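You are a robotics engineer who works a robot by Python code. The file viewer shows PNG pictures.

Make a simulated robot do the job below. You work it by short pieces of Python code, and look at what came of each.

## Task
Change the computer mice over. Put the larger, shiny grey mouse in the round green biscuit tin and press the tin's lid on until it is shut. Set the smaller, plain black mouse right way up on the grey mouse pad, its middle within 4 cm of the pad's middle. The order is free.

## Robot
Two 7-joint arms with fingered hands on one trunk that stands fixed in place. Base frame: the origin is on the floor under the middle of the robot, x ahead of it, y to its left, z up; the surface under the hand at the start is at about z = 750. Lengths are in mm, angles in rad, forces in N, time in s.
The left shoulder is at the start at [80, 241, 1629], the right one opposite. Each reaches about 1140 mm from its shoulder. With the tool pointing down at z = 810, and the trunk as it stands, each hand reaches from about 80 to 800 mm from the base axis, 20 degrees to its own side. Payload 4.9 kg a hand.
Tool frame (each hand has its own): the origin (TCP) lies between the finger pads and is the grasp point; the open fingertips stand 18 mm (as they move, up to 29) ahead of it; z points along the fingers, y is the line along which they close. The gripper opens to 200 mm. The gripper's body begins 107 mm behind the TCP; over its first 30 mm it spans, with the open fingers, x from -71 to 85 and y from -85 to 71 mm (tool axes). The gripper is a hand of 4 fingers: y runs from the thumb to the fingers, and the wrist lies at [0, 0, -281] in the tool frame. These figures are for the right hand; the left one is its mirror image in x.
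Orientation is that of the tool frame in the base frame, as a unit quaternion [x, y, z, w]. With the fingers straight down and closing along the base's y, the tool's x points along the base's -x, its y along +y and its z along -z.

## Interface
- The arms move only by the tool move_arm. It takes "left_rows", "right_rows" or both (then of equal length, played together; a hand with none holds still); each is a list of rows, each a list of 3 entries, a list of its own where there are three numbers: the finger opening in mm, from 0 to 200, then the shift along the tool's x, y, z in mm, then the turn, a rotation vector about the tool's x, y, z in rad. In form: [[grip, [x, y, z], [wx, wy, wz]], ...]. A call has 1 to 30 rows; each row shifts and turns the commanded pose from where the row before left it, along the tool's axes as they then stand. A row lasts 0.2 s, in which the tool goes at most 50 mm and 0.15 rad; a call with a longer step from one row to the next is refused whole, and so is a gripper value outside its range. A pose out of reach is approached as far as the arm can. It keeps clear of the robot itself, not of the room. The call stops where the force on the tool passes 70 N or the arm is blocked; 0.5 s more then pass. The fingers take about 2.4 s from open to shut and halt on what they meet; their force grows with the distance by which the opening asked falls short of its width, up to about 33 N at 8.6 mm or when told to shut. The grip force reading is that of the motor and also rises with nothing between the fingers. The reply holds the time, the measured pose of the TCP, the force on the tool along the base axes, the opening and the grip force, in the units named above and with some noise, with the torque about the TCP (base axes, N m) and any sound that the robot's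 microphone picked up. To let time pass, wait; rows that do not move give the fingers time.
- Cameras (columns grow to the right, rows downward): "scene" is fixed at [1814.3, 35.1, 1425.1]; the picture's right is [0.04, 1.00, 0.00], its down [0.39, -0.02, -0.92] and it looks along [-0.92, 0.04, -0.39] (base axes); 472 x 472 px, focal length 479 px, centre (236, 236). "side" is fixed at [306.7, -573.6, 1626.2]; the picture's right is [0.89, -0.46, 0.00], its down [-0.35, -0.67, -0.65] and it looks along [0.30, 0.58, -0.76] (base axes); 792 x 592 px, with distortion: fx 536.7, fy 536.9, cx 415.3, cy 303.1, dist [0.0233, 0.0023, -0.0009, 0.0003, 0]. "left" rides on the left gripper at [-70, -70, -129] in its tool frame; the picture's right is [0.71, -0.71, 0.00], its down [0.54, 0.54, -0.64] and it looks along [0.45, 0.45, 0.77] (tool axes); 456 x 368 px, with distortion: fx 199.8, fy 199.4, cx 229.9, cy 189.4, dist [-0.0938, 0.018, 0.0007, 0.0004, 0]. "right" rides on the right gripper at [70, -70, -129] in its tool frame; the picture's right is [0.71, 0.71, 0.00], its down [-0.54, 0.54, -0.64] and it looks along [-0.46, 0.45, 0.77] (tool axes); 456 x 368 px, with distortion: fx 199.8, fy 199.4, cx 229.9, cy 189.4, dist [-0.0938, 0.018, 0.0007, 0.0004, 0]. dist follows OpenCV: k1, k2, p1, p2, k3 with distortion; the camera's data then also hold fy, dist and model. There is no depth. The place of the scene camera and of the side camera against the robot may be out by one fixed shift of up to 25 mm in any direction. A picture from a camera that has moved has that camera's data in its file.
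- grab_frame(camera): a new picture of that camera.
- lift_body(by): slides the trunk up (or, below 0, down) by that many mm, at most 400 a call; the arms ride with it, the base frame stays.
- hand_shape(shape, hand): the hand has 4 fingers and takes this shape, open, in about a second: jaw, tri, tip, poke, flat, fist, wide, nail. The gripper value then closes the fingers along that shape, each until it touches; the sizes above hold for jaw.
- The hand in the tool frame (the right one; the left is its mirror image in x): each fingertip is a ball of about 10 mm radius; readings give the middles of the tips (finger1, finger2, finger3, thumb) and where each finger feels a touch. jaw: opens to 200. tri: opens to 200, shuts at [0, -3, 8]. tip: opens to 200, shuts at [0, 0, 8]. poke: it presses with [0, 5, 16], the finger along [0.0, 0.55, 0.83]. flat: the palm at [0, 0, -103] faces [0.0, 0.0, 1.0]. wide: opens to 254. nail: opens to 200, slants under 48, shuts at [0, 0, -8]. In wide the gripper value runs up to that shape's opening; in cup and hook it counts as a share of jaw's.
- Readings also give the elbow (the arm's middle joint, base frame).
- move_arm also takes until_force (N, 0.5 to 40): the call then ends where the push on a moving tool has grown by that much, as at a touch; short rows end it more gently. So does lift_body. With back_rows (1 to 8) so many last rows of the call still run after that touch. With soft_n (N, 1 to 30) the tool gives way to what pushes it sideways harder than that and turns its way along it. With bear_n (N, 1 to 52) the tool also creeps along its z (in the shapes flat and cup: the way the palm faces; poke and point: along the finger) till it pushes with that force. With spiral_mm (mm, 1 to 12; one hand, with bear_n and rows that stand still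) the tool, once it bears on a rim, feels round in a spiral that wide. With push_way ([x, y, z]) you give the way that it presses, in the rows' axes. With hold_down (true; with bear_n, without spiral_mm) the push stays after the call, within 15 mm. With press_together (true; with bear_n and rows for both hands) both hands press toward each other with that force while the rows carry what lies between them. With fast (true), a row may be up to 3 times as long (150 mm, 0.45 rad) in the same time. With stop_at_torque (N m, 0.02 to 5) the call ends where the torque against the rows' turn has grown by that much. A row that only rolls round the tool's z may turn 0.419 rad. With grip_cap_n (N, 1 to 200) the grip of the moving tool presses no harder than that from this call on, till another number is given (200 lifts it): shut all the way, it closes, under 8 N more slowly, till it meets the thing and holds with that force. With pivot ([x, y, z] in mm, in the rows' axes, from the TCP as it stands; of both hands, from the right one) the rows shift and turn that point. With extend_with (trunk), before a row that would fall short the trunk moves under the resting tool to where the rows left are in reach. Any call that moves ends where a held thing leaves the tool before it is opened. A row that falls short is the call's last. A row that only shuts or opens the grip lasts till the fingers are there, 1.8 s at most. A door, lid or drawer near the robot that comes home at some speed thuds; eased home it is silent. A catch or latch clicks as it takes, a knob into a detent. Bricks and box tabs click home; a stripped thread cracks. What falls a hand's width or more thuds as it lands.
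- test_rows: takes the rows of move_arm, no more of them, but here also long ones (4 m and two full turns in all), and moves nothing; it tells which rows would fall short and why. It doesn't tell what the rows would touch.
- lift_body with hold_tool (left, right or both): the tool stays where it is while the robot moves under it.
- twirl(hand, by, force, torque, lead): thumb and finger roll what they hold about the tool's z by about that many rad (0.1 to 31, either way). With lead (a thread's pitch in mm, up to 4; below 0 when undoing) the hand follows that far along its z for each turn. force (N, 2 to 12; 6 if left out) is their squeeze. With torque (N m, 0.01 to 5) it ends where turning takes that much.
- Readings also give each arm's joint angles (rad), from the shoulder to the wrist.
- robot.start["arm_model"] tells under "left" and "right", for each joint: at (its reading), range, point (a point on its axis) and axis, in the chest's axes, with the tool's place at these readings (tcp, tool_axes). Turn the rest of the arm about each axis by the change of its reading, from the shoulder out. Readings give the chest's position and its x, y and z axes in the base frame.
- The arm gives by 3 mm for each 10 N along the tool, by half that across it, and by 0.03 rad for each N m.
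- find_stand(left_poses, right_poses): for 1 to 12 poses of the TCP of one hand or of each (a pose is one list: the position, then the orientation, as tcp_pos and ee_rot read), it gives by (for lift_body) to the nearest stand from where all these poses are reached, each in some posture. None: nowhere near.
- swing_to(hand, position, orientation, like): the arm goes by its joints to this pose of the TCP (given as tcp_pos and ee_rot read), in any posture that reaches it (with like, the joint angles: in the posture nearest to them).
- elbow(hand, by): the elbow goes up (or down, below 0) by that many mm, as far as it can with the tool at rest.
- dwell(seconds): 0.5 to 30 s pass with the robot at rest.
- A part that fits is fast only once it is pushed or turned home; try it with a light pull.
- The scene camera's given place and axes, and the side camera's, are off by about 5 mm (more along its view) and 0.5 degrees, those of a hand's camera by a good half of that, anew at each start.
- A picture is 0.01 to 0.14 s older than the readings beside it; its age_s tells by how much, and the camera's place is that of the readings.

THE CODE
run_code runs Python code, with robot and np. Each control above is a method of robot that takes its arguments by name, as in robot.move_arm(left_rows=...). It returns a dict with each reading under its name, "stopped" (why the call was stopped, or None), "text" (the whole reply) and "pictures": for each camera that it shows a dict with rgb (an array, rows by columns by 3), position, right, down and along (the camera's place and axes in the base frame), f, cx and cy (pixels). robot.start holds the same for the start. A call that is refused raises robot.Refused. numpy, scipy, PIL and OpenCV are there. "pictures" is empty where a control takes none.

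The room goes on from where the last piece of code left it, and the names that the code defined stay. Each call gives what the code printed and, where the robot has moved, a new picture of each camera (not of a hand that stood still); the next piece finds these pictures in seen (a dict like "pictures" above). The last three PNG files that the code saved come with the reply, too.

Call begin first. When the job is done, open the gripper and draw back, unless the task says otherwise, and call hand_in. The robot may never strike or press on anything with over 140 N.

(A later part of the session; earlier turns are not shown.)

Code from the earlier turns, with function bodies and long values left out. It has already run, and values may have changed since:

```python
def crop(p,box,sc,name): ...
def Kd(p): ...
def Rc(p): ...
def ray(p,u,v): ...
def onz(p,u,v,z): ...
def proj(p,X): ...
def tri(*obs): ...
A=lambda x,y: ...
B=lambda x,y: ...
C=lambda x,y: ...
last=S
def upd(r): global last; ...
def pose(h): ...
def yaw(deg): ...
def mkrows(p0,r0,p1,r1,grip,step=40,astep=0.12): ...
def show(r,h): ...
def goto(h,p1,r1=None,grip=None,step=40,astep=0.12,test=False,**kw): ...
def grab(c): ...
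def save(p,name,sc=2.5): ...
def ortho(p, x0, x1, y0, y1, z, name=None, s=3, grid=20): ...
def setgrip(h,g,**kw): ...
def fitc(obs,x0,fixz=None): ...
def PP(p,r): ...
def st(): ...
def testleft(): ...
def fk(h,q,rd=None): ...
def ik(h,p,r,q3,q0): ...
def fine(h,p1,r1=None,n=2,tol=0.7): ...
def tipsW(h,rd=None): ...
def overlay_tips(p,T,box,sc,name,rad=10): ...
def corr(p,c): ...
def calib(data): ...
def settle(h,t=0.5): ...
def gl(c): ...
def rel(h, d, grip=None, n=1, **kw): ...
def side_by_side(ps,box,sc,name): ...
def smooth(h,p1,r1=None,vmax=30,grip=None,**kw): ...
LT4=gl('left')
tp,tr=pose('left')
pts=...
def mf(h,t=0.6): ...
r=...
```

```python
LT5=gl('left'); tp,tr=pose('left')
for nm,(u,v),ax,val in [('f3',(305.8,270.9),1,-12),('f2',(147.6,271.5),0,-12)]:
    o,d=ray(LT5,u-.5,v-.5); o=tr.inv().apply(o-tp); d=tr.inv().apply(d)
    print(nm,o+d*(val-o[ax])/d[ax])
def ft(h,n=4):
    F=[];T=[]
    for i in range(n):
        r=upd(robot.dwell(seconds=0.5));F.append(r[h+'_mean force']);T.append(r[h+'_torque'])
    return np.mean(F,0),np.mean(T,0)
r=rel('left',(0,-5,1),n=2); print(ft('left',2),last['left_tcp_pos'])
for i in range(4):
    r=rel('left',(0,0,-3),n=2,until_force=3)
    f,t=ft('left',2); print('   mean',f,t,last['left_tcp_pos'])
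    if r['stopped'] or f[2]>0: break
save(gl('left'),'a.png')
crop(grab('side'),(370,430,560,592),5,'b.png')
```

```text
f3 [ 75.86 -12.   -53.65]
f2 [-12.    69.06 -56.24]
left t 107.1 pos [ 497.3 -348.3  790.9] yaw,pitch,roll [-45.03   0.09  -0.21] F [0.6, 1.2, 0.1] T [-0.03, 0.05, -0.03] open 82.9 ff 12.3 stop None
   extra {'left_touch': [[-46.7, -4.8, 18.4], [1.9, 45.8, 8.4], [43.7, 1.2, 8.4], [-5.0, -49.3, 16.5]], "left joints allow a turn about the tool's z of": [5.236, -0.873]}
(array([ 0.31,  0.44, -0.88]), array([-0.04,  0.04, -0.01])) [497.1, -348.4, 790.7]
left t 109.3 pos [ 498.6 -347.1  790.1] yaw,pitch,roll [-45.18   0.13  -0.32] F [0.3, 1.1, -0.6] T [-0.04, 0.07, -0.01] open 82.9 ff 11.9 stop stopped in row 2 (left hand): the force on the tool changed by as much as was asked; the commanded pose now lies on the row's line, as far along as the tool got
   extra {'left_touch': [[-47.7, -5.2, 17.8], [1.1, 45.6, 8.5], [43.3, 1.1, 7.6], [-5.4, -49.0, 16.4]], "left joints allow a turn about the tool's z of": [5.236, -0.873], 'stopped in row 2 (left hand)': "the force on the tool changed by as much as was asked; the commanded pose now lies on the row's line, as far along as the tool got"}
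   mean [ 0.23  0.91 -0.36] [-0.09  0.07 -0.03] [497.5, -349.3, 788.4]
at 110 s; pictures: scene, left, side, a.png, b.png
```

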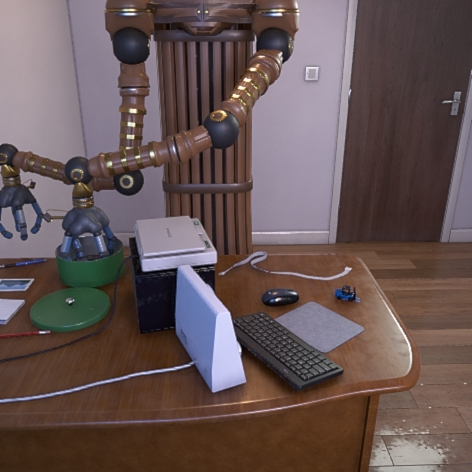

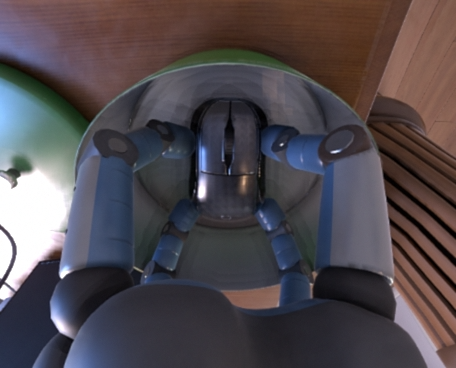

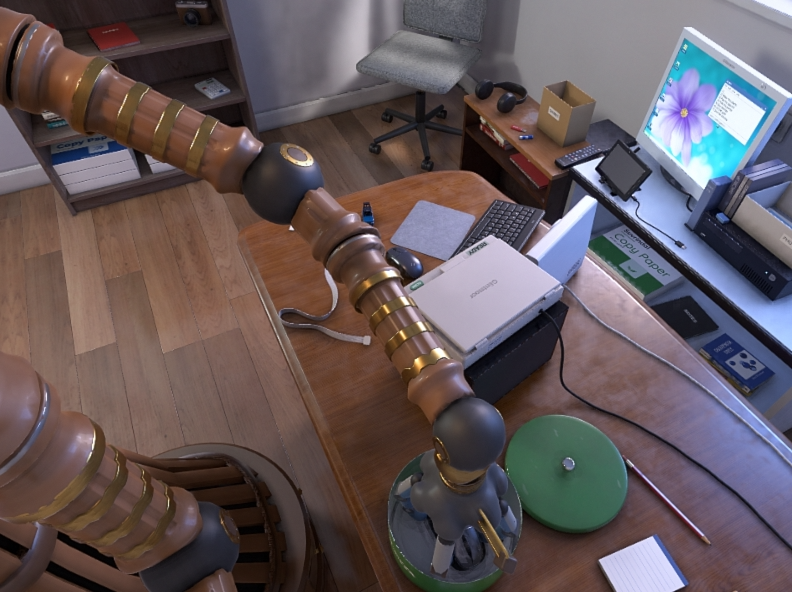

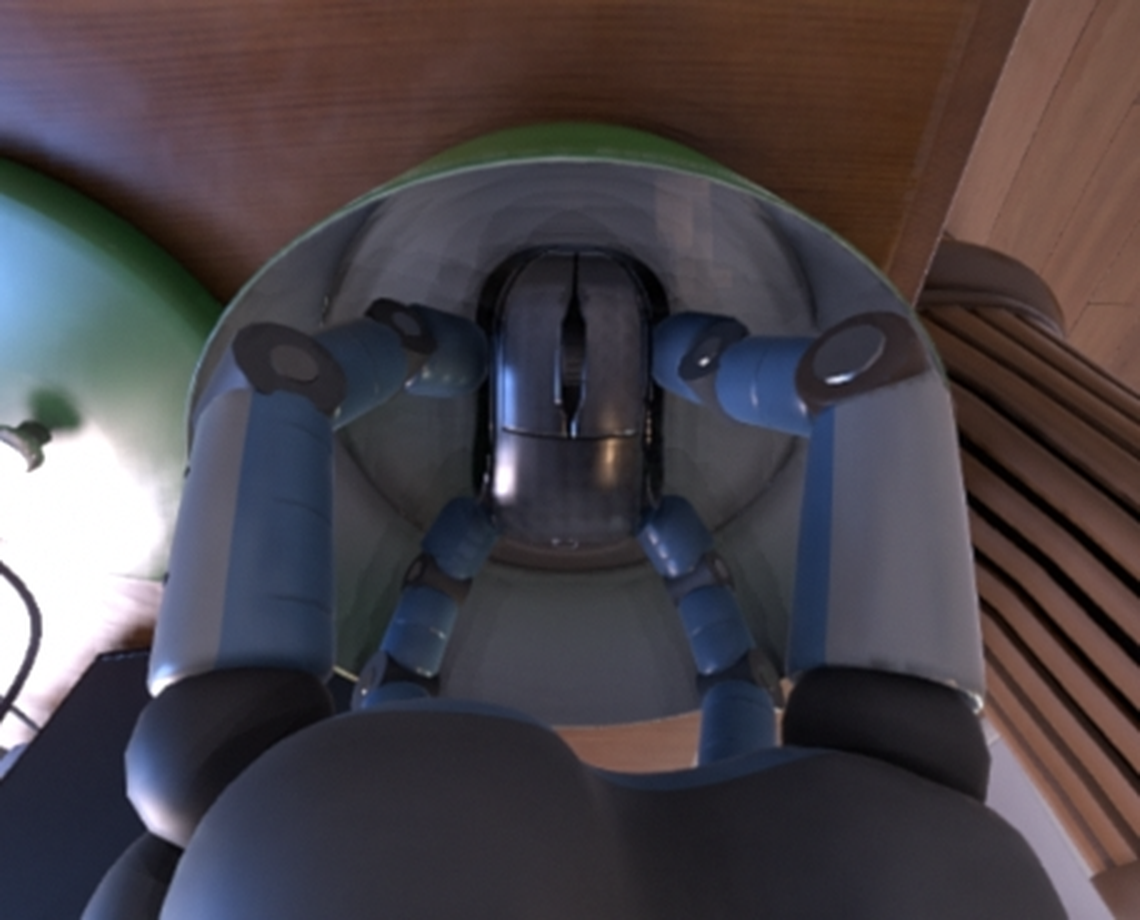

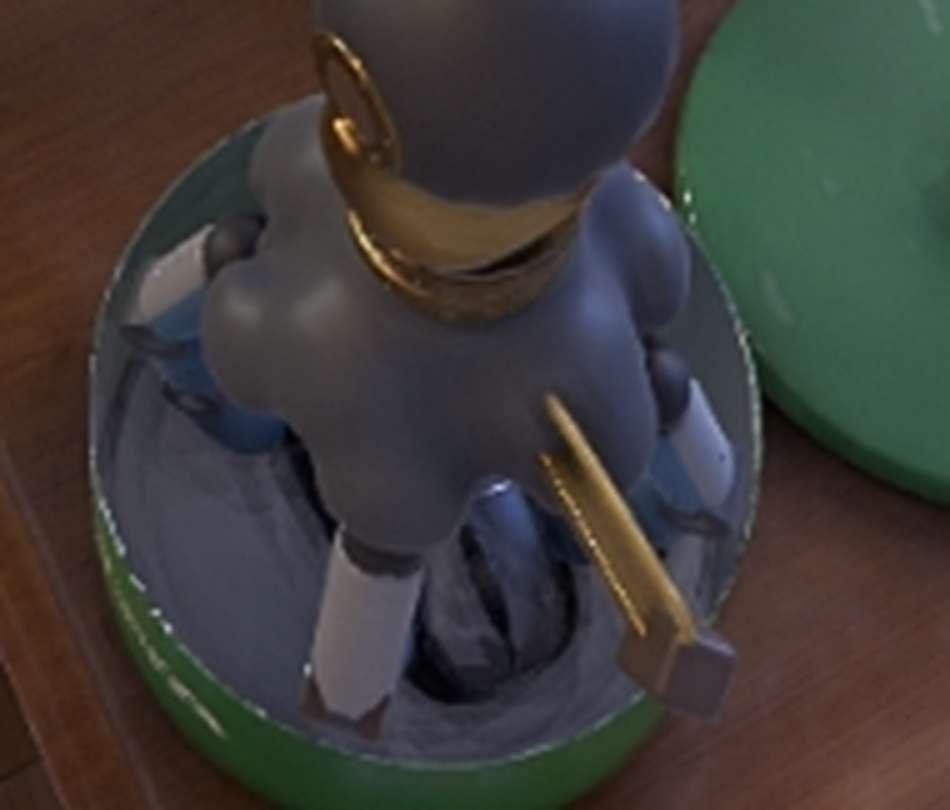

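```python
r=rel('left',(0.3,2,1),n=1); print(ft('left',2),last['left_tcp_pos'])
ps=[grab('left')]
for cap in (6,3,1.5):
    r=upd(robot.move_arm(left_rows=[[0,[0,0,0],[0,0,0]]]*5,grip_cap_n=cap)); show(r,'left'); print(r['left_fingertips'])
    print(cap,ft('left',2)); ps.append(grab('left'))
    if r['stopped']: break
side_by_side(ps,(160,70,300,260),2.6,'a.png')
crop(grab('side'),(370,430,560,592),5,'b.png')
```

```text
left t 111.0 pos [ 497.8 -347.   790.4] yaw,pitch,roll [-45.03  -0.02  -0.26] F [0.4, 0.2, -1.3] T [0.01, 0.04, 0.0] open 83.0 ff 12.2 stop None
   extra {'left_touch': [[-46.7, -5.1, 19.1], [1.5, 46.4, 9.7], [44.3, 1.0, 8.2], [-4.8, -49.3, 15.2]], "left joints allow a turn about the tool's z of": [5.236, -0.873]}
(array([ 0.12, -0.21, -1.14]), array([ 0.01,  0.01, -0.03])) [497.9, -347.1, 790.9]
left t 113.4 pos [ 497.9 -346.9  790.4] yaw,pitch,roll [-45.03  -0.02  -0.26] F [0.2, -0.2, 1.7] T [0.04, 0.01, 0.02] open 74.9 ff 5.7 stop None
   extra {'left_mean force': [-0.18, -0.08, -0.56], 'left_touch': [[-38.6, -5.6, 7.3], [0.1, 37.9, 10.8], [33.1, 2.5, 10.9], [-5.5, -38.6, 8.3]], 'right_mean force': [0.14, -0.05, -0.03], "left joints allow a turn about the tool's z of": [5.236, -0.873]}
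[[-43.5, 0.0, 7.6], [1.6, 43.3, 5.9], [39.8, 0.2, 6.0], [-0.4, -44.6, 6.7]]
6 (array([ 0.78, -0.11,  2.19]), array([ 0.02, -0.04, -0.01]))
left t 115.4 pos [ 497.7 -346.7  790.6] yaw,pitch,roll [-45.03  -0.12  -0.3 ] F [0.3, 0.1, 1.9] T [-0.02, -0.04, 0.03] open 74.1 ff 2.6 stop None
   extra {'left_mean force': [0.38, 0.17, 2.56], 'left_touch': [[-39.0, -6.7, 7.0], [-0.6, 38.2, 11.3], None, [-6.6, -40.0, 8.0]], 'right_mean force': [0.06, 0.03, 0.0], "left joints allow a turn about the tool's z of": [5.236, -0.873]}
[[-45.7, -0.4, 7.4], [1.3, 44.7, 6.1], [42.4, 0.1, 5.5], [-0.4, -44.6, 6.7]]
3 (array([-0.26,  0.26,  2.42]), array([-0.03,  0.  ,  0.01]))
left t 117.8 pos [ 497.8 -346.8  790.3] yaw,pitch,roll [-45.03   0.03  -0.36] F [-0.5, -0.3, 1.6] T [0.0, -0.03, -0.01] open 74.5 ff 1.2 stop None
   extra {'left_mean force': [-0.25, 0.56, 1.67], 'left_touch': [[-37.9, -6.3, 7.2], None, None, [-6.5, -40.0, 7.9]], 'right_mean force': [0.19, 0.15, 0.02], "left joints allow a turn about the tool's z of": [5.236, -0.873]}
[[-45.8, -0.8, 8.1], [0.2, 47.5, 7.3], [44.9, 0.5, 7.2], [0.1, -45.1, 7.8]]
1.5 (array([-0.31, -0.04,  1.23]), array([-0.04, -0.01,  0.  ]))
at 119 s; pictures: scene, left, side, a.png, b.png
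```

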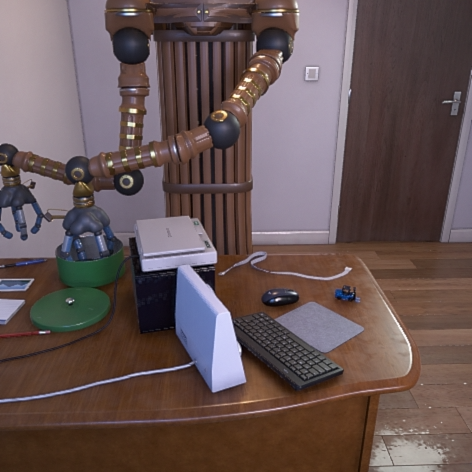

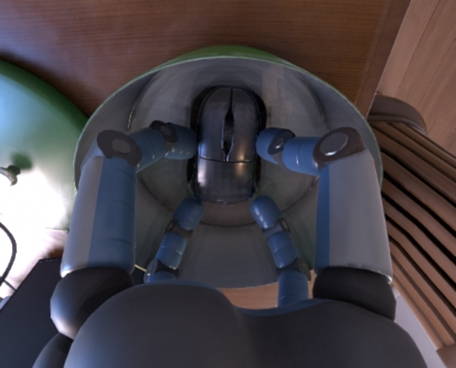

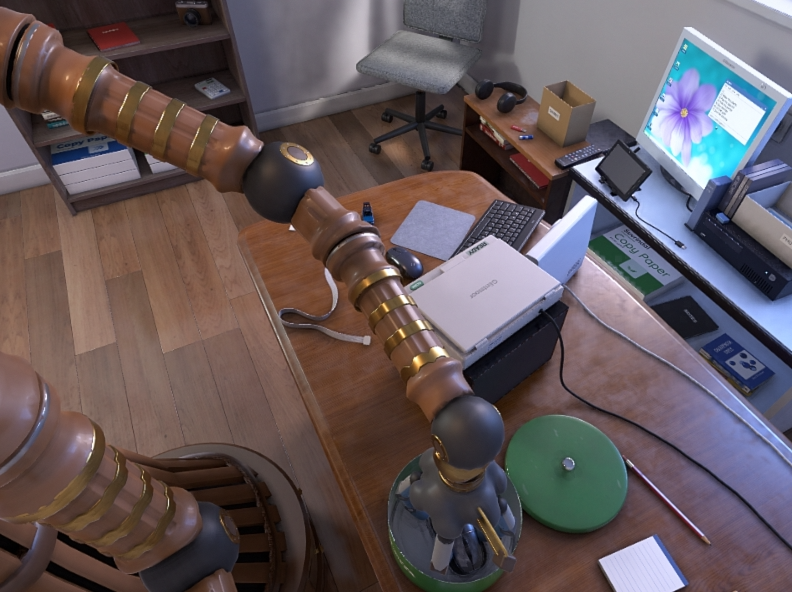

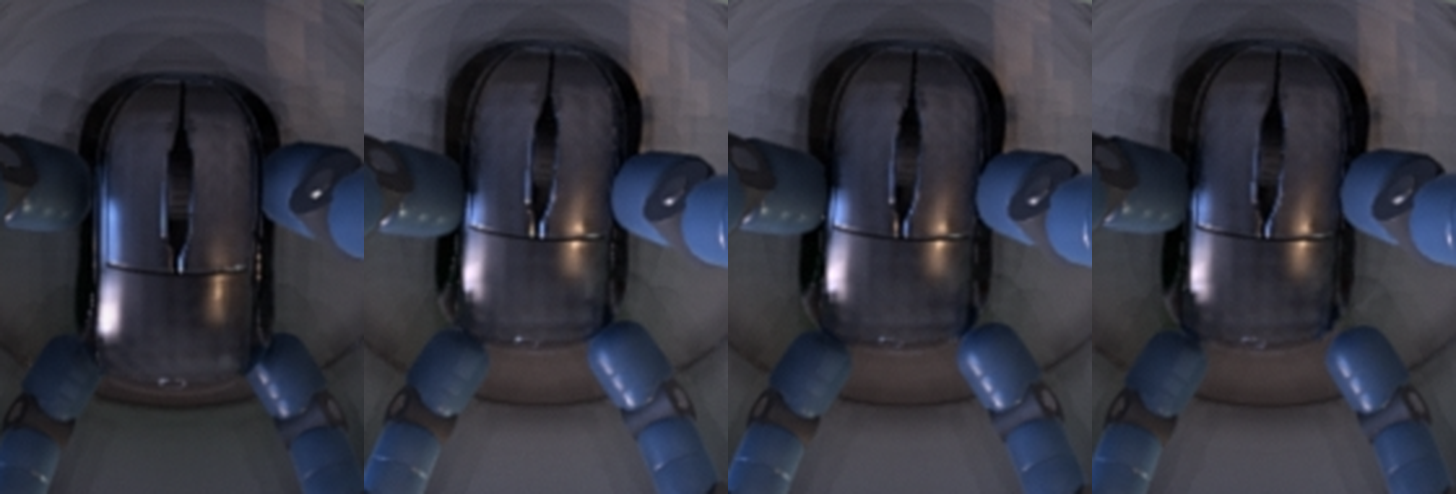

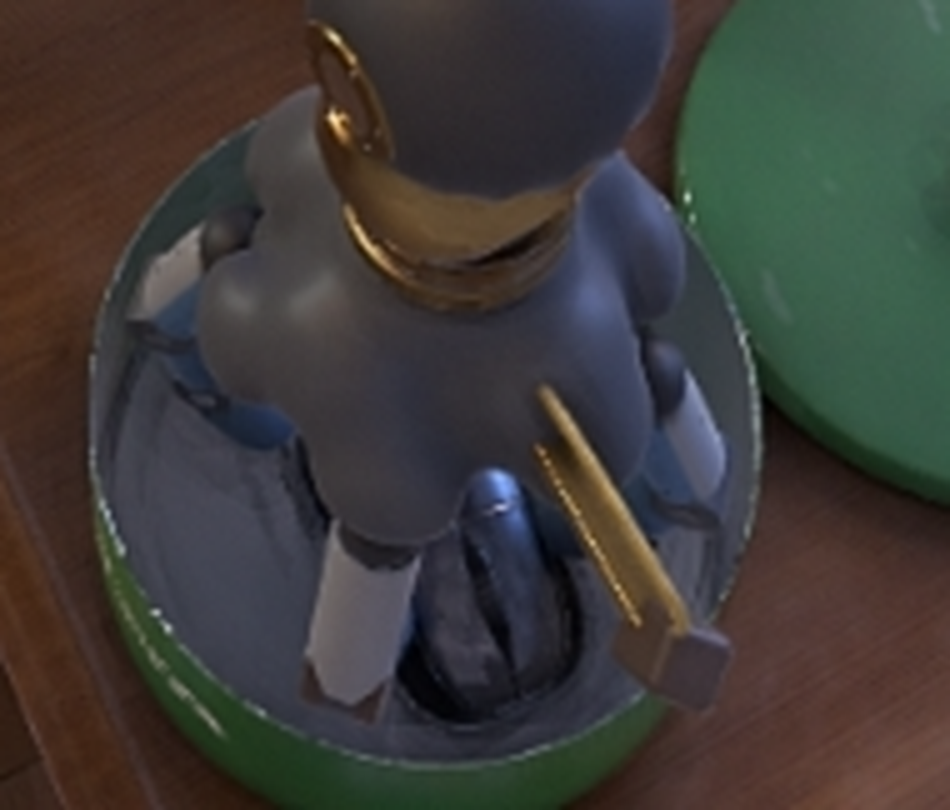

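```python
r=setgrip('left',81); show(r,'left')
r=rel('left',(0,0,8),grip=81,n=3); print(ft('left',1))
r=rel('left',(0,0,12),grip=88,n=3); print(ft('left',1))
r=rel('left',(0,0,60),grip=88,n=6); print(ft('left',1))
r=rel('left',(0,0,70),grip=130,n=4)
LT6=gl('left'); save(LT6,'a.png')
crop(grab('side'),(370,430,560,592),5,'b.png')
```

```text
left t 120.1 pos [ 497.7 -346.3  790.5] yaw,pitch,roll [-45.03  -0.02  -0.26] F [-0.9, -0.2, 0.7] T [-0.01, -0.02, 0.0] open 81.6 ff 0.1 stop None
   extra {'left_mean force': [-0.04, 0.12, 0.57], 'right_mean force': [-0.17, 0.09, -0.15], "left joints allow a turn about the tool's z of": [5.236, -0.873]}
left t 121.2 pos [ 497.8 -346.5  799.2] yaw,pitch,roll [-45.03  -0.02  -0.26] F [0.8, 0.1, -0.1] T [0.02, 0.01, -0.02] open 80.6 ff 0.1 stop None
   extra {"left joints allow a turn about the tool's z of": [5.236, -0.873]}
(array([-0.02, -0.07, -0.05]), array([ 0.01,  0.02, -0.01]))
left t 122.7 pos [ 498.1 -346.7  811.4] yaw,pitch,roll [-45.03  -0.02  -0.26] F [0.2, -0.7, -1.0] T [0.02, -0.02, 0.02] open 88.0 ff 0.1 stop None
   extra {"left joints allow a turn about the tool's z of": [5.236, -0.873]}
(array([0.07, 0.13, 0.2 ]), array([-0.01,  0.  ,  0.01]))
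left t 124.8 pos [ 498.6 -345.9  869.3] yaw,pitch,roll [-45.03  -0.12  -0.3 ] F [0.3, 0.6, -0.4] T [-0.01, 0.0, 0.01] open 88.0 ff 0.1 stop None
   extra {"left joints allow a turn about the tool's z of": [5.411, -0.698]}
(array([-0.02,  0.03, -0.49]), array([-0.01,  0.01, -0.03]))
left t 126.5 pos [ 498.2 -346.2  941.2] yaw,pitch,roll [-45.03  -0.12  -0.3 ] F [-1.0, 0.9, 0.7] T [0.01, 0.03, 0.02] open 128.5 ff 0.1 stop None
   extra {"left joints allow a turn about the tool's z of": [5.411, -0.698]}
at 126 s; pictures: scene, left, side, a.png, b.png
```

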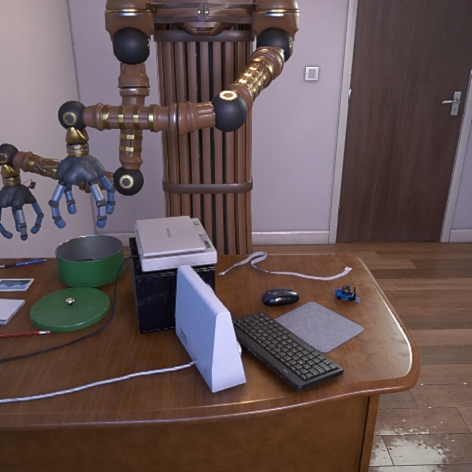

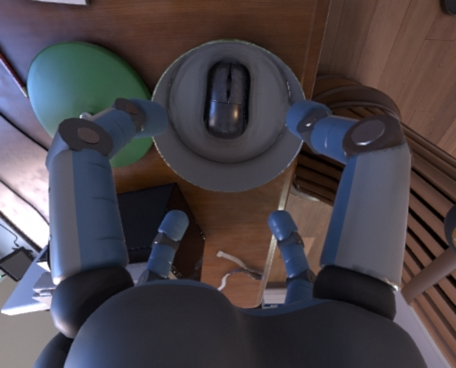

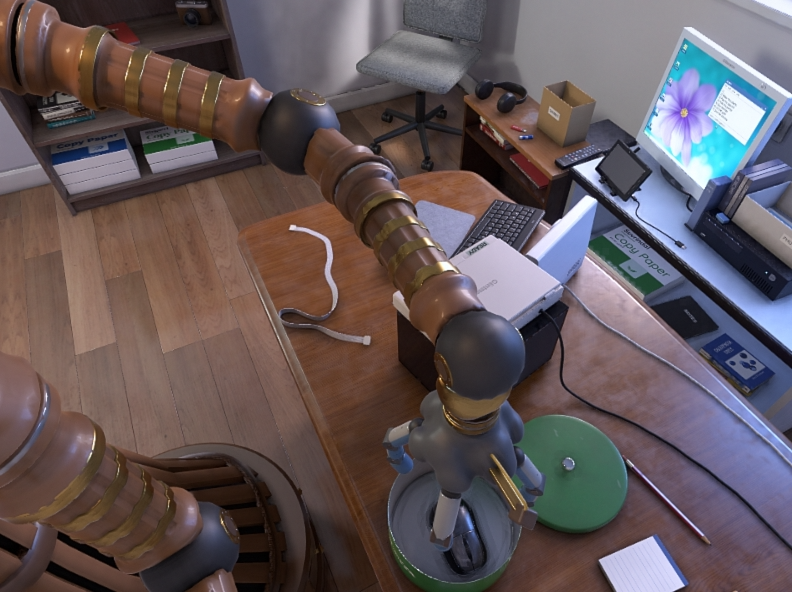

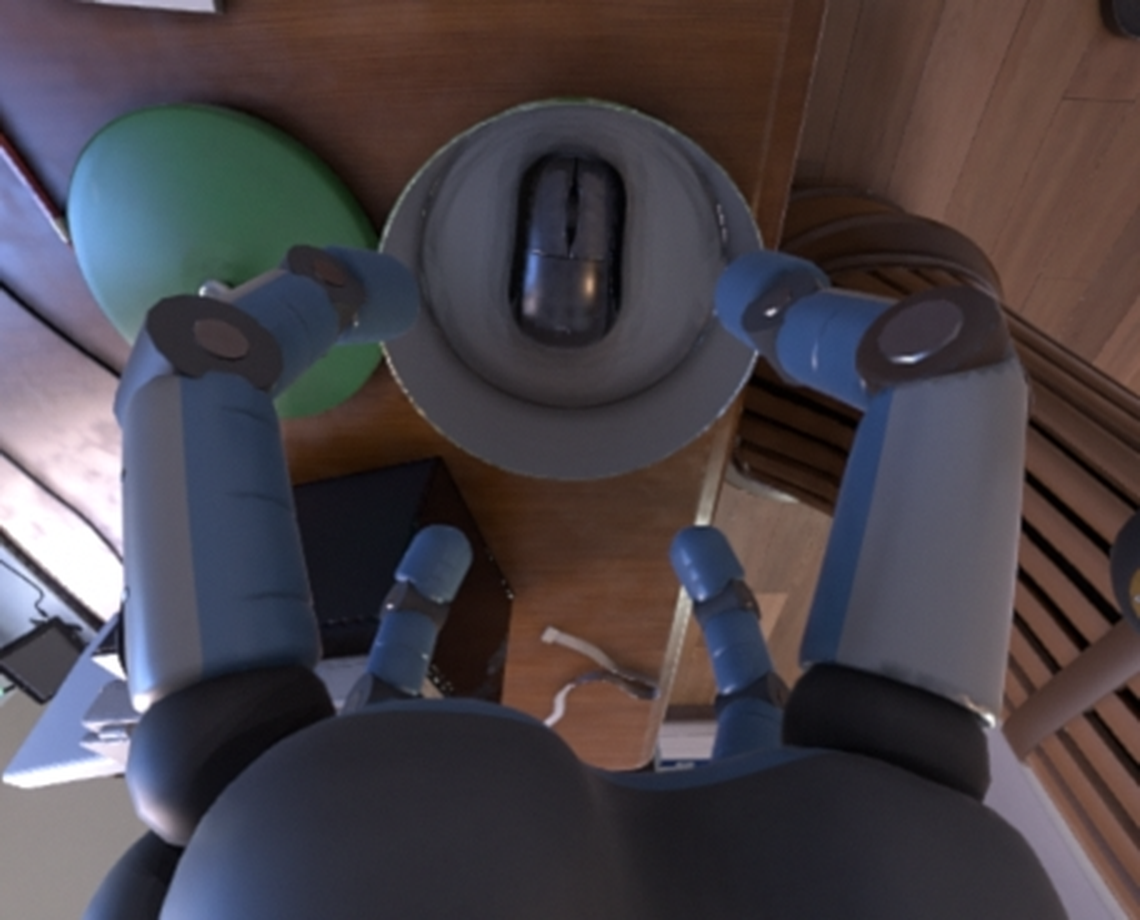

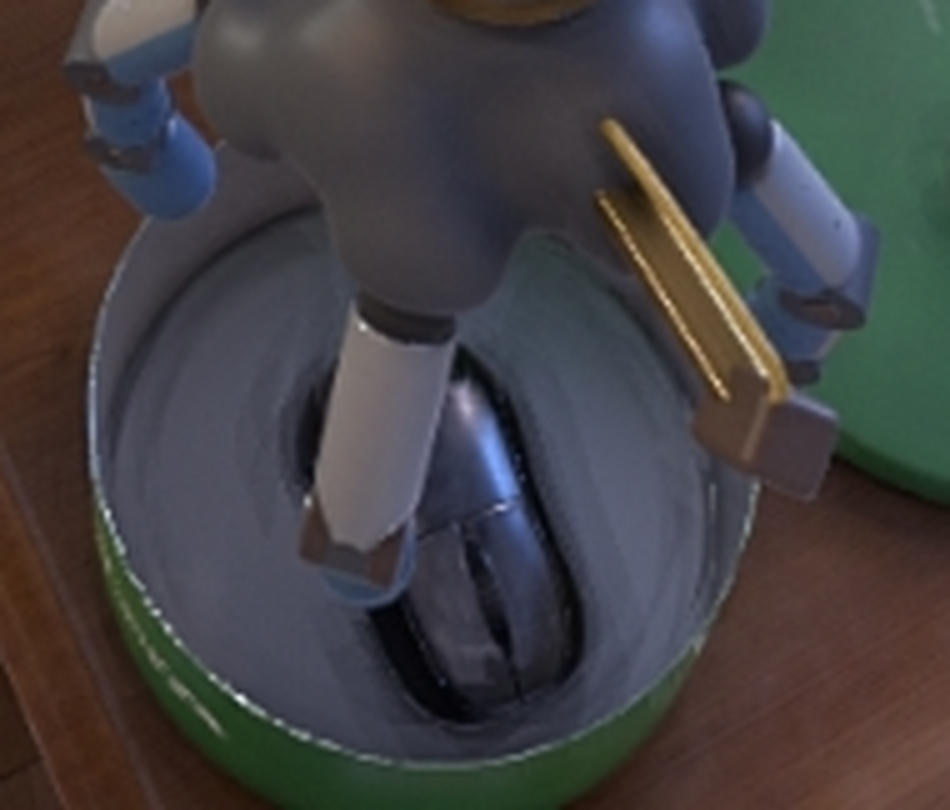

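```python
r=smooth('left',(498,-346,1020),yaw(-45),vmax=30,grip=120)
r=smooth('left',(670,230,1020),yaw(-33),vmax=45);st()
r=smooth('left',(665,280,880),yaw(-33),vmax=30);settle('left')
LB1=gl('left')
r=smooth('left',(683,208,840),yaw(-33),vmax=30);settle('left');st()
LB2=gl('left')
ortho(LB1,600,780,120,300,762,'a.png',s=5,grid=10)
ortho(LB2,600,780,120,300,762,'b.png',s=5,grid=10)
save(LB2,'c.png')
```

```text
left t 127.9 pos [ 497.6 -347.1 1020.2] yaw,pitch,roll [-45.03  -0.09   0.21] F [-0.4, 0.1, 0.1] T [-0.02, 0.0, 0.04] open 120.0 ff 0.0 stop None
   extra {"left joints allow a turn about the tool's z of": [5.411, -0.698]}
left t 133.4 pos [ 671.8  229.1 1018.8] yaw,pitch,roll [-33.25   0.26   0.32] F [0.1, -0.4, 0.6] T [-0.04, 0.0, -0.02] open 120.1 ff 0.0 stop None
   extra {"left joints allow a turn about the tool's z of": [4.887, -1.222]}
  left elbow [396.6, 539.4, 1265.8] q [0.852, 1.295, -1.52, 1.819, 1.312, -1.689, 1.934]
  right elbow [165.4, -277.5, 948.2] q [-0.07, 0.188, 1.587, 1.908, -0.206, -1.901, -2.108]
left t 135.4 pos [664.3 281.1 879.6] yaw,pitch,roll [-32.63   0.1   -0.33] F [0.6, 0.8, 0.4] T [0.03, 0.03, 0.02] open 120.1 ff 0.1 stop None
   extra {"left joints allow a turn about the tool's z of": [4.887, -1.571]}
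left t 135.9 pos [664.4 281.  879.7] yaw,pitch,roll [-32.63   0.1   -0.33] F [0.1, 0.1, 0.1] T [0.01, 0.01, 0.01] open 120.1 ff 0.0 stop None
   extra {'left_mean force': [0.21, 0.37, 0.05], 'right_mean force': [-0.21, -0.06, -0.13]}
left t 137.3 pos [681.5 207.3 839.4] yaw,pitch,roll [-33.13  -0.13   0.44] F [0.4, 0.2, -0.3] T [-0.01, 0.02, 0.02] open 120.1 ff 0.0 stop None
   extra {"left joints allow a turn about the tool's z of": [4.887, -1.745]}
left t 137.8 pos [682.5 206.6 839.6] yaw,pitch,roll [-33.24  -0.1    0.33] F [0.2, -0.2, -0.7] T [0.05, -0.02, 0.0] open 120.1 ff 0.2 stop None
   extra {'left_mean force': [0.57, 0.73, 0.09], 'right_mean force': [-0.06, -0.17, -0.2]}
  left elbow [385.3, 496.5, 1180.2] q [0.796, 1.107, -1.703, 1.618, 1.093, -1.475, 1.868]
  right elbow [167.4, -273.8, 944.2] q [-0.07, 0.188, 1.587, 1.908, -0.206, -1.899, -2.108]
at 138 s; pictures: scene, left, side, a.png, b.png, c.png
```

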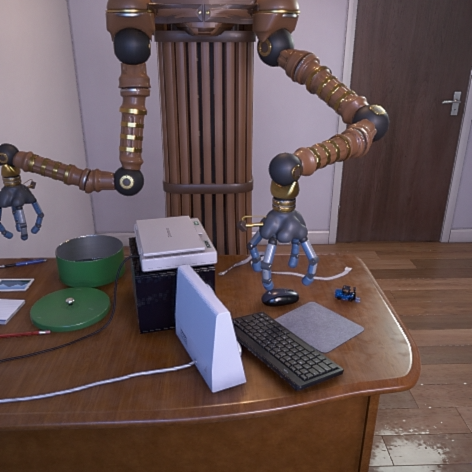

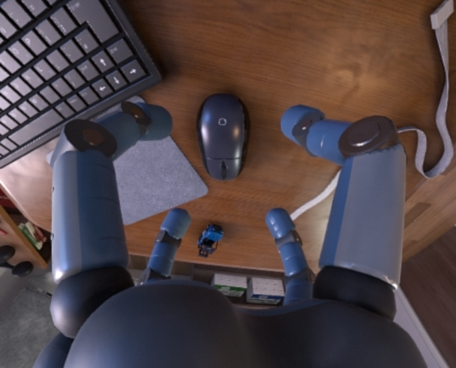

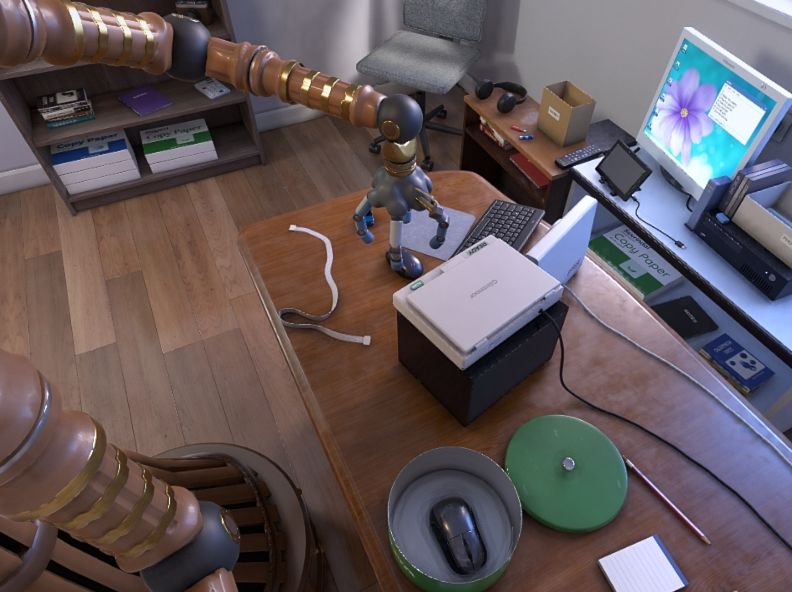

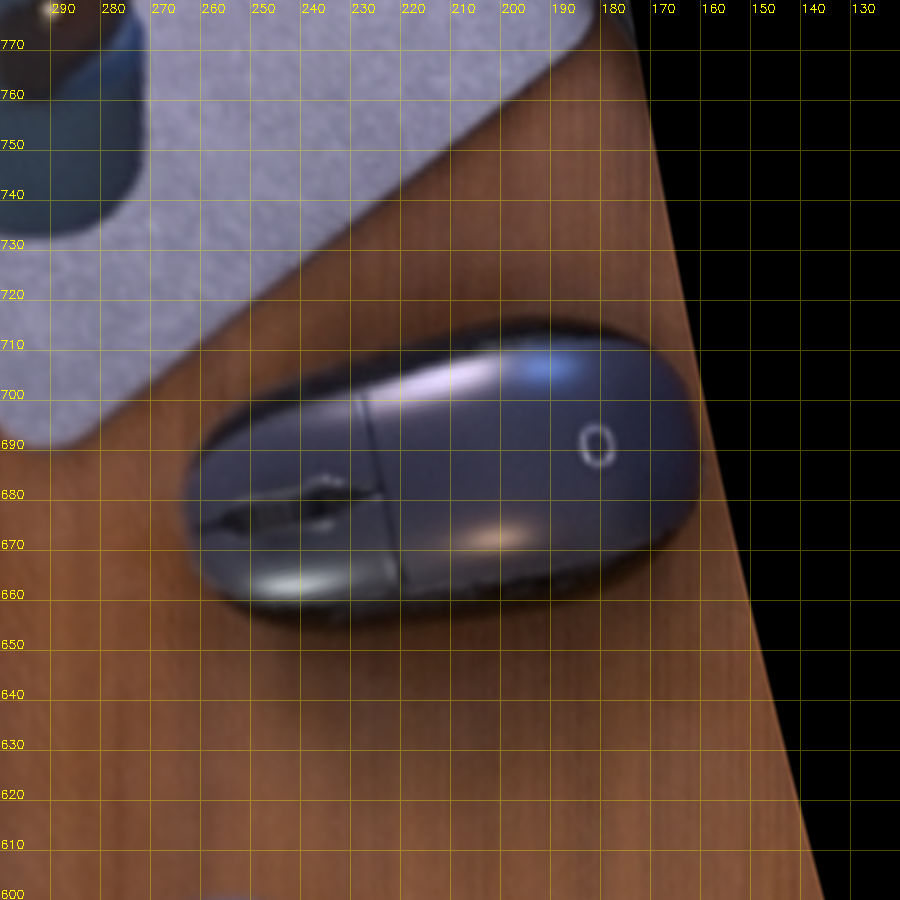

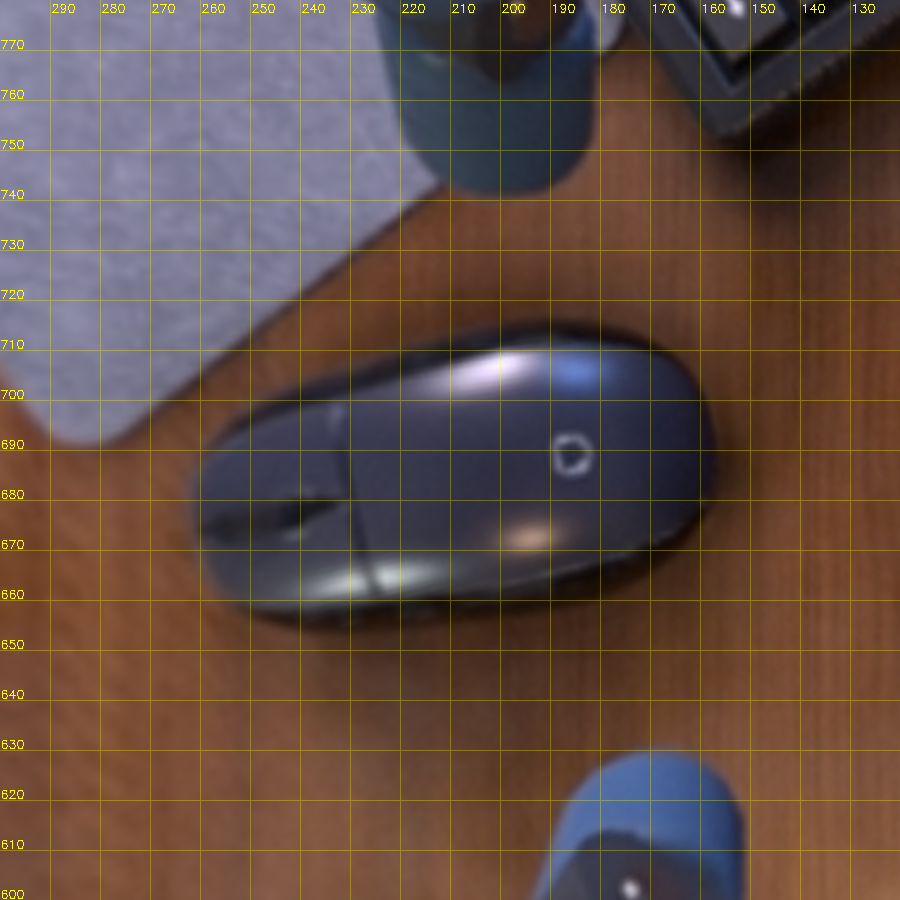

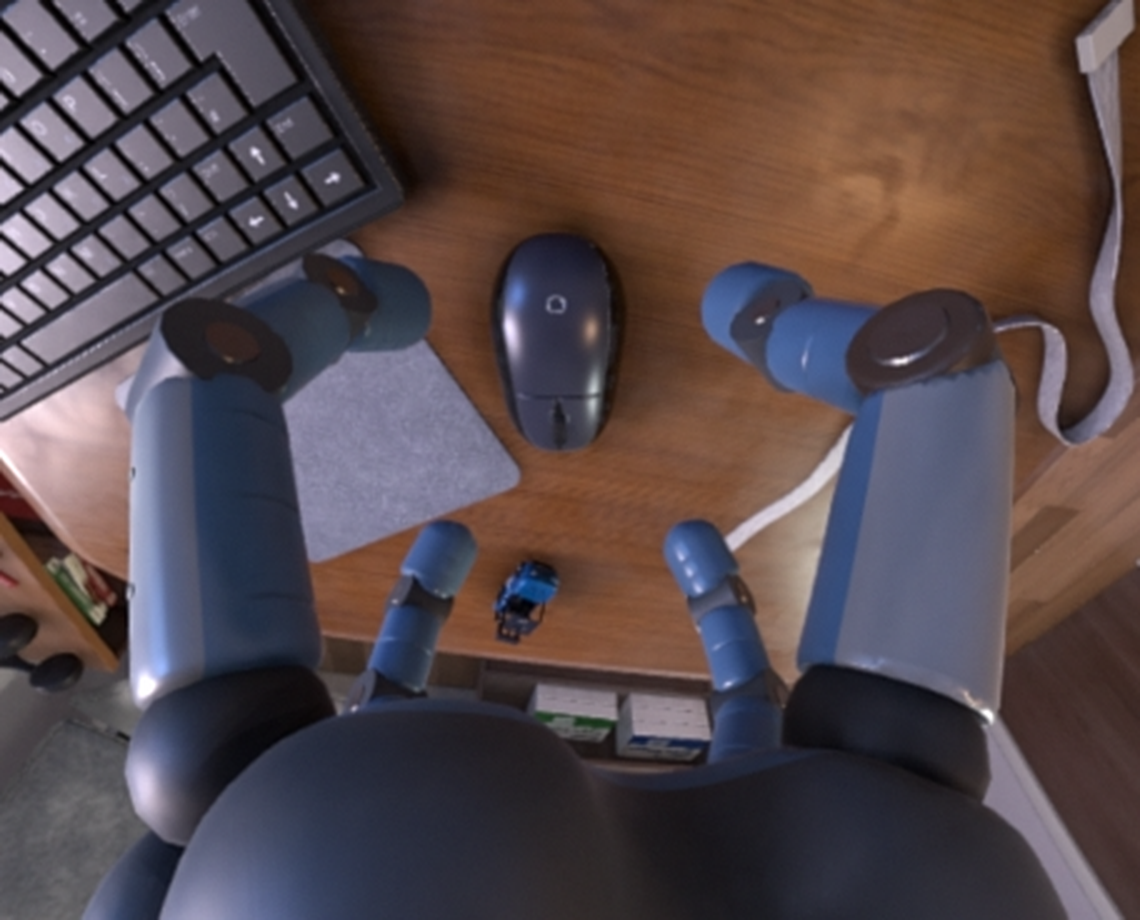

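```python
r=setgrip('left',98,grip_cap_n=200)
r=goto('left',(685,210,800),yaw(-35),step=15); settle('left')
p=gl('left'); ortho(p,600,780,120,300,762,'a.png',s=5,grid=10); print(tipsW('left'))
r=goto('left',(685,210,780),yaw(-35),step=8,until_force=3)
if not r['stopped']: r=goto('left',(685,210,764),yaw(-35),step=2,until_force=2.5)
save(gl('left'),'b.png')
```

```text
left t 139.7 pos [684.8 210.1 800.6] yaw,pitch,roll [-34.91   0.18  -0.18] F [-0.4, 1.1, 0.8] T [0.01, -0.01, -0.01] open 97.8 ff 0.0 stop None
   extra {"left joints allow a turn about the tool's z of": [4.887, -1.745]}
left t 140.2 pos [684.6 209.9 800.5] yaw,pitch,roll [-34.91   0.07  -0.22] F [-1.5, 0.2, 0.4] T [-0.01, 0.02, 0.03] open 97.8 ff 0.0 stop None
   extra {'left_mean force': [-0.28, -0.18, -0.14], 'right_mean force': [-0.29, 0.16, 0.26]}
[[733.15 175.49 792.07]
 [718.74 257.74 792.48]
 [636.54 243.41 792.13]
 [651.6  160.33 792.03]]
left t 141.4 pos [686.  209.1 779. ] yaw,pitch,roll [-34.91   0.14  -0.07] F [-0.7, 0.6, 0.0] T [-0.01, -0.03, 0.0] open 97.8 ff 0.0 stop None
   extra {"left joints allow a turn about the tool's z of": [4.887, -1.745]}
left t 143.1 pos [684.8 209.4 773. ] yaw,pitch,roll [-35.28  -0.22  -0.07] F [0.0, 0.2, 0.4] T [0.01, -0.01, 0.02] open 97.8 ff 0.0 stop stopped in row 6 (left hand): the force on the tool changed by as much as was asked; the commanded pose now lies on the row's line, as far along as the tool got
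   extra {"left joints allow a turn about the tool's z of": [4.887, -1.745], 'stopped in row 6 (left hand)': "the force on the tool changed by as much as was asked; the commanded pose now lies on the row's line, as far along as the tool got"}
at 143 s; pictures: scene, left, side, a.png, b.png
```

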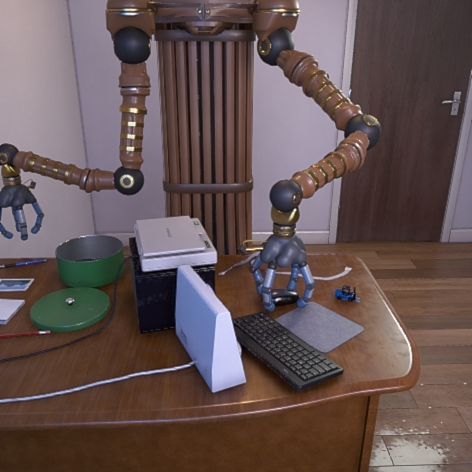

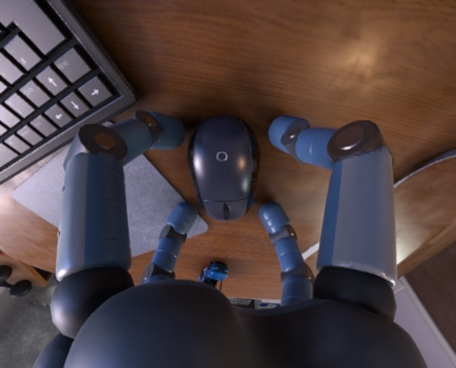

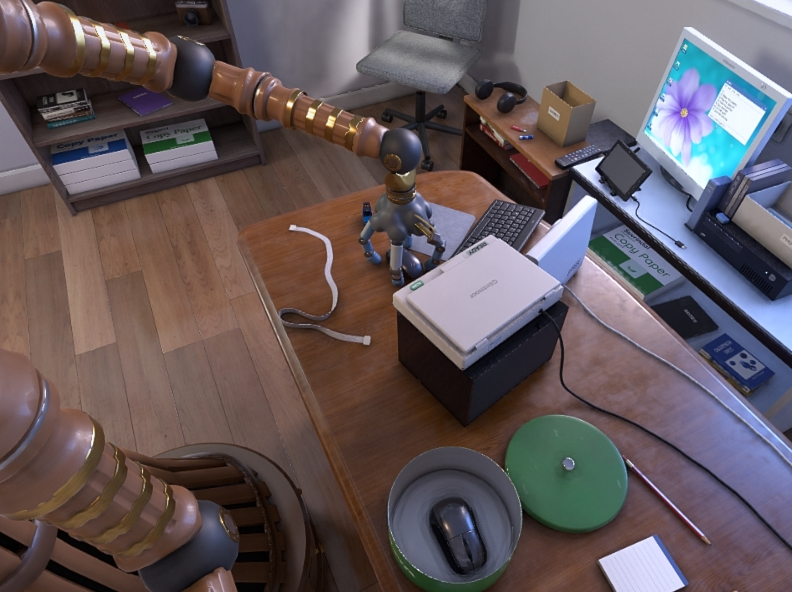

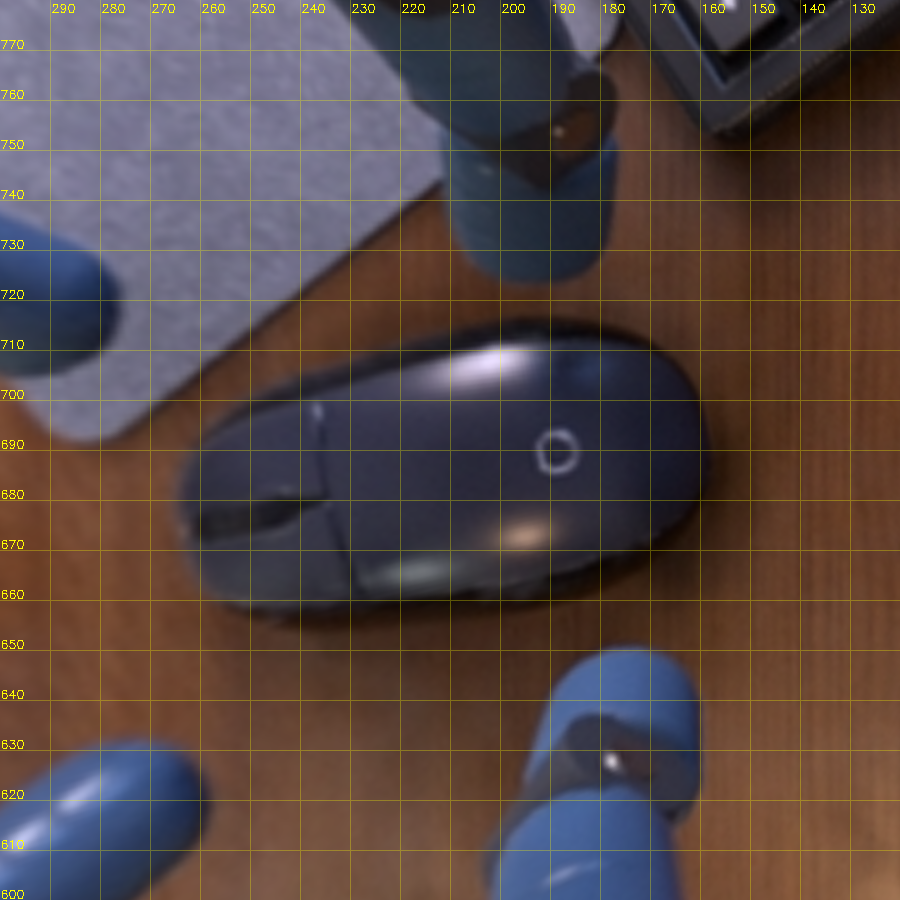

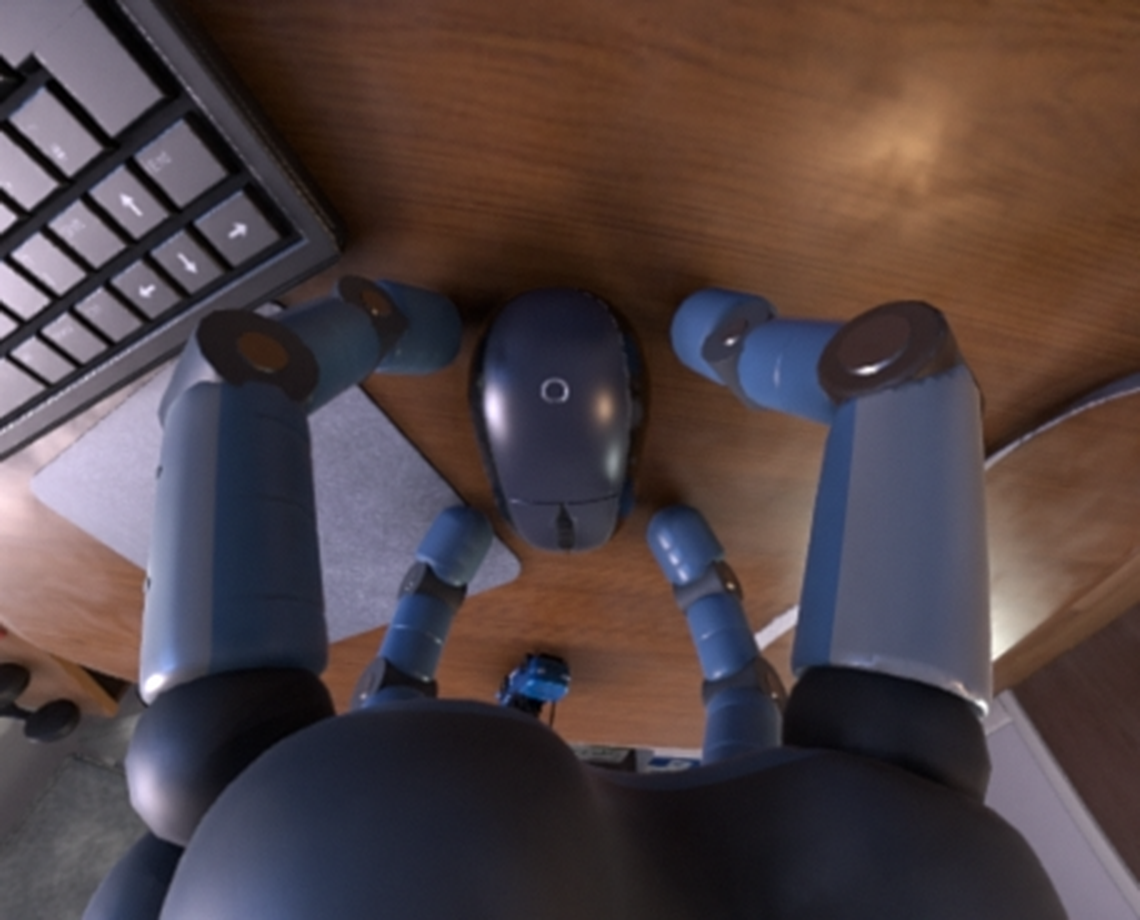

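```python
r=rel('left',(1.5,0,0.5))
r=setgrip('left',84); show(r,'left')
r=rel('left',(0,0,-2),n=2,until_force=2.5)
r=setgrip('left',0,grip_cap_n=12); show(r,'left'); print(r['left_fingertips'])
r=settle('left',1); print(r['left_fingertips'])
a=grab('left')
r=rel('left',(0,0,12),n=4)
b=grab('left')
r=settle('left',3); print(r['left_fingertips'])
c=grab('left')
side_by_side([a,b,c],(150,90,300,250),3,'a.png')
crop(grab('scene'),(230,240,340,350),7,'b.png')
```

```text
left t 143.8 pos [685.5 210.3 772.9] yaw,pitch,roll [-35.17  -0.18  -0.18] F [0.3, 0.1, -0.2] T [-0.01, 0.04, 0.01] open 97.8 ff 0.0 stop None
   extra {"left joints allow a turn about the tool's z of": [4.887, -1.745]}
left t 145.1 pos [685.2 209.8 772.5] yaw,pitch,roll [-35.17  -0.18  -0.18] F [0.0, 0.0, 1.2] T [0.0, 0.02, 0.02] open 84.5 ff 0.1 stop None
   extra {'left_mean force': [0.09, -0.05, 0.0], 'right_mean force': [0.01, -0.07, -0.03], "left joints allow a turn about the tool's z of": [4.887, -1.745]}
left t 145.8 pos [686.6 208.8 770.7] yaw,pitch,roll [-35.17  -0.18  -0.18] F [0.7, -0.9, -0.4] T [-0.03, 0.01, 0.02] open 84.3 ff 0.0 stop None
   extra {"left joints allow a turn about the tool's z of": [4.887, -1.745]}
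left t 146.7 pos [686.6 208.9 770.6] yaw,pitch,roll [-35.17  -0.18  -0.18] F [0.0, 0.0, -0.1] T [0.0, 0.02, 0.0] open 76.3 ff 11.5 stop None
   extra {'left_mean force': [0.15, -0.14, 0.33], 'left_touch': [[-41.3, -2.1, 8.3], [3.0, 39.3, 7.6], [41.6, 4.4, 9.5], [-2.6, -39.8, 8.6]], 'right_mean force': [-0.04, -0.17, 0.13], "left joints allow a turn about the tool's z of": [4.887, -1.745]}
[[-46.9, 0.3, 7.5], [-0.3, 46.1, 7.3], [47.1, 0.0, 7.6], [0.1, -47.5, 7.9]]
left t 147.7 pos [686.5 208.8 770.6] yaw,pitch,roll [-35.17  -0.18  -0.18] F [0.3, -0.1, 0.7] T [0.01, -0.02, 0.0] open 75.5 ff 11.8 stop None
   extra {'left_mean force': [0.09, -0.25, -0.21], 'left_touch': [[-40.7, -0.7, 7.9], [3.3, 40.6, 7.0], [40.3, 4.0, 7.9], [-2.9, -39.3, 8.1]], 'right_mean force': [0.03, -0.05, -0.07]}
[[-47.4, 2.1, 6.8], [-0.5, 44.5, 7.3], [44.8, -1.7, 6.8], [-0.1, -46.1, 7.0]]
left t 148.8 pos [687.5 210.6 781.8] yaw,pitch,roll [-35.17  -0.18  -0.18] F [0.2, 0.1, -1.0] T [0.01, 0.02, 0.01] open 75.5 ff 11.4 stop None
   extra {'left_touch': [[-41.2, -2.1, 7.8], [2.6, 38.8, 8.6], [39.8, 4.4, 8.3], [-2.6, -39.5, 7.3]], "left joints allow a turn about the tool's z of": [4.887, -1.745]}
left t 151.8 pos [687.3 210.3 781.6] yaw,pitch,roll [-35.17  -0.18  -0.18] F [0.5, 0.4, -1.6] T [0.0, -0.01, 0.01] open 75.5 ff 11.7 stop None
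   extra {'left_mean force': [0.05, -0.03, -0.77], 'left_touch': [[-41.3, -2.1, 8.6], [3.2, 40.3, 7.8], [40.5, 4.4, 8.3], [-3.5, -39.5, 8.9]], 'right_mean force': [-0.11, 0.03, -0.1]}
[[-47.4, 0.7, 8.2], [-0.5, 44.5, 7.3], [45.3, 0.6, 7.1], [-0.2, -46.1, 8.5]]
at 152 s; pictures: scene, left, side, a.png, b.png
```

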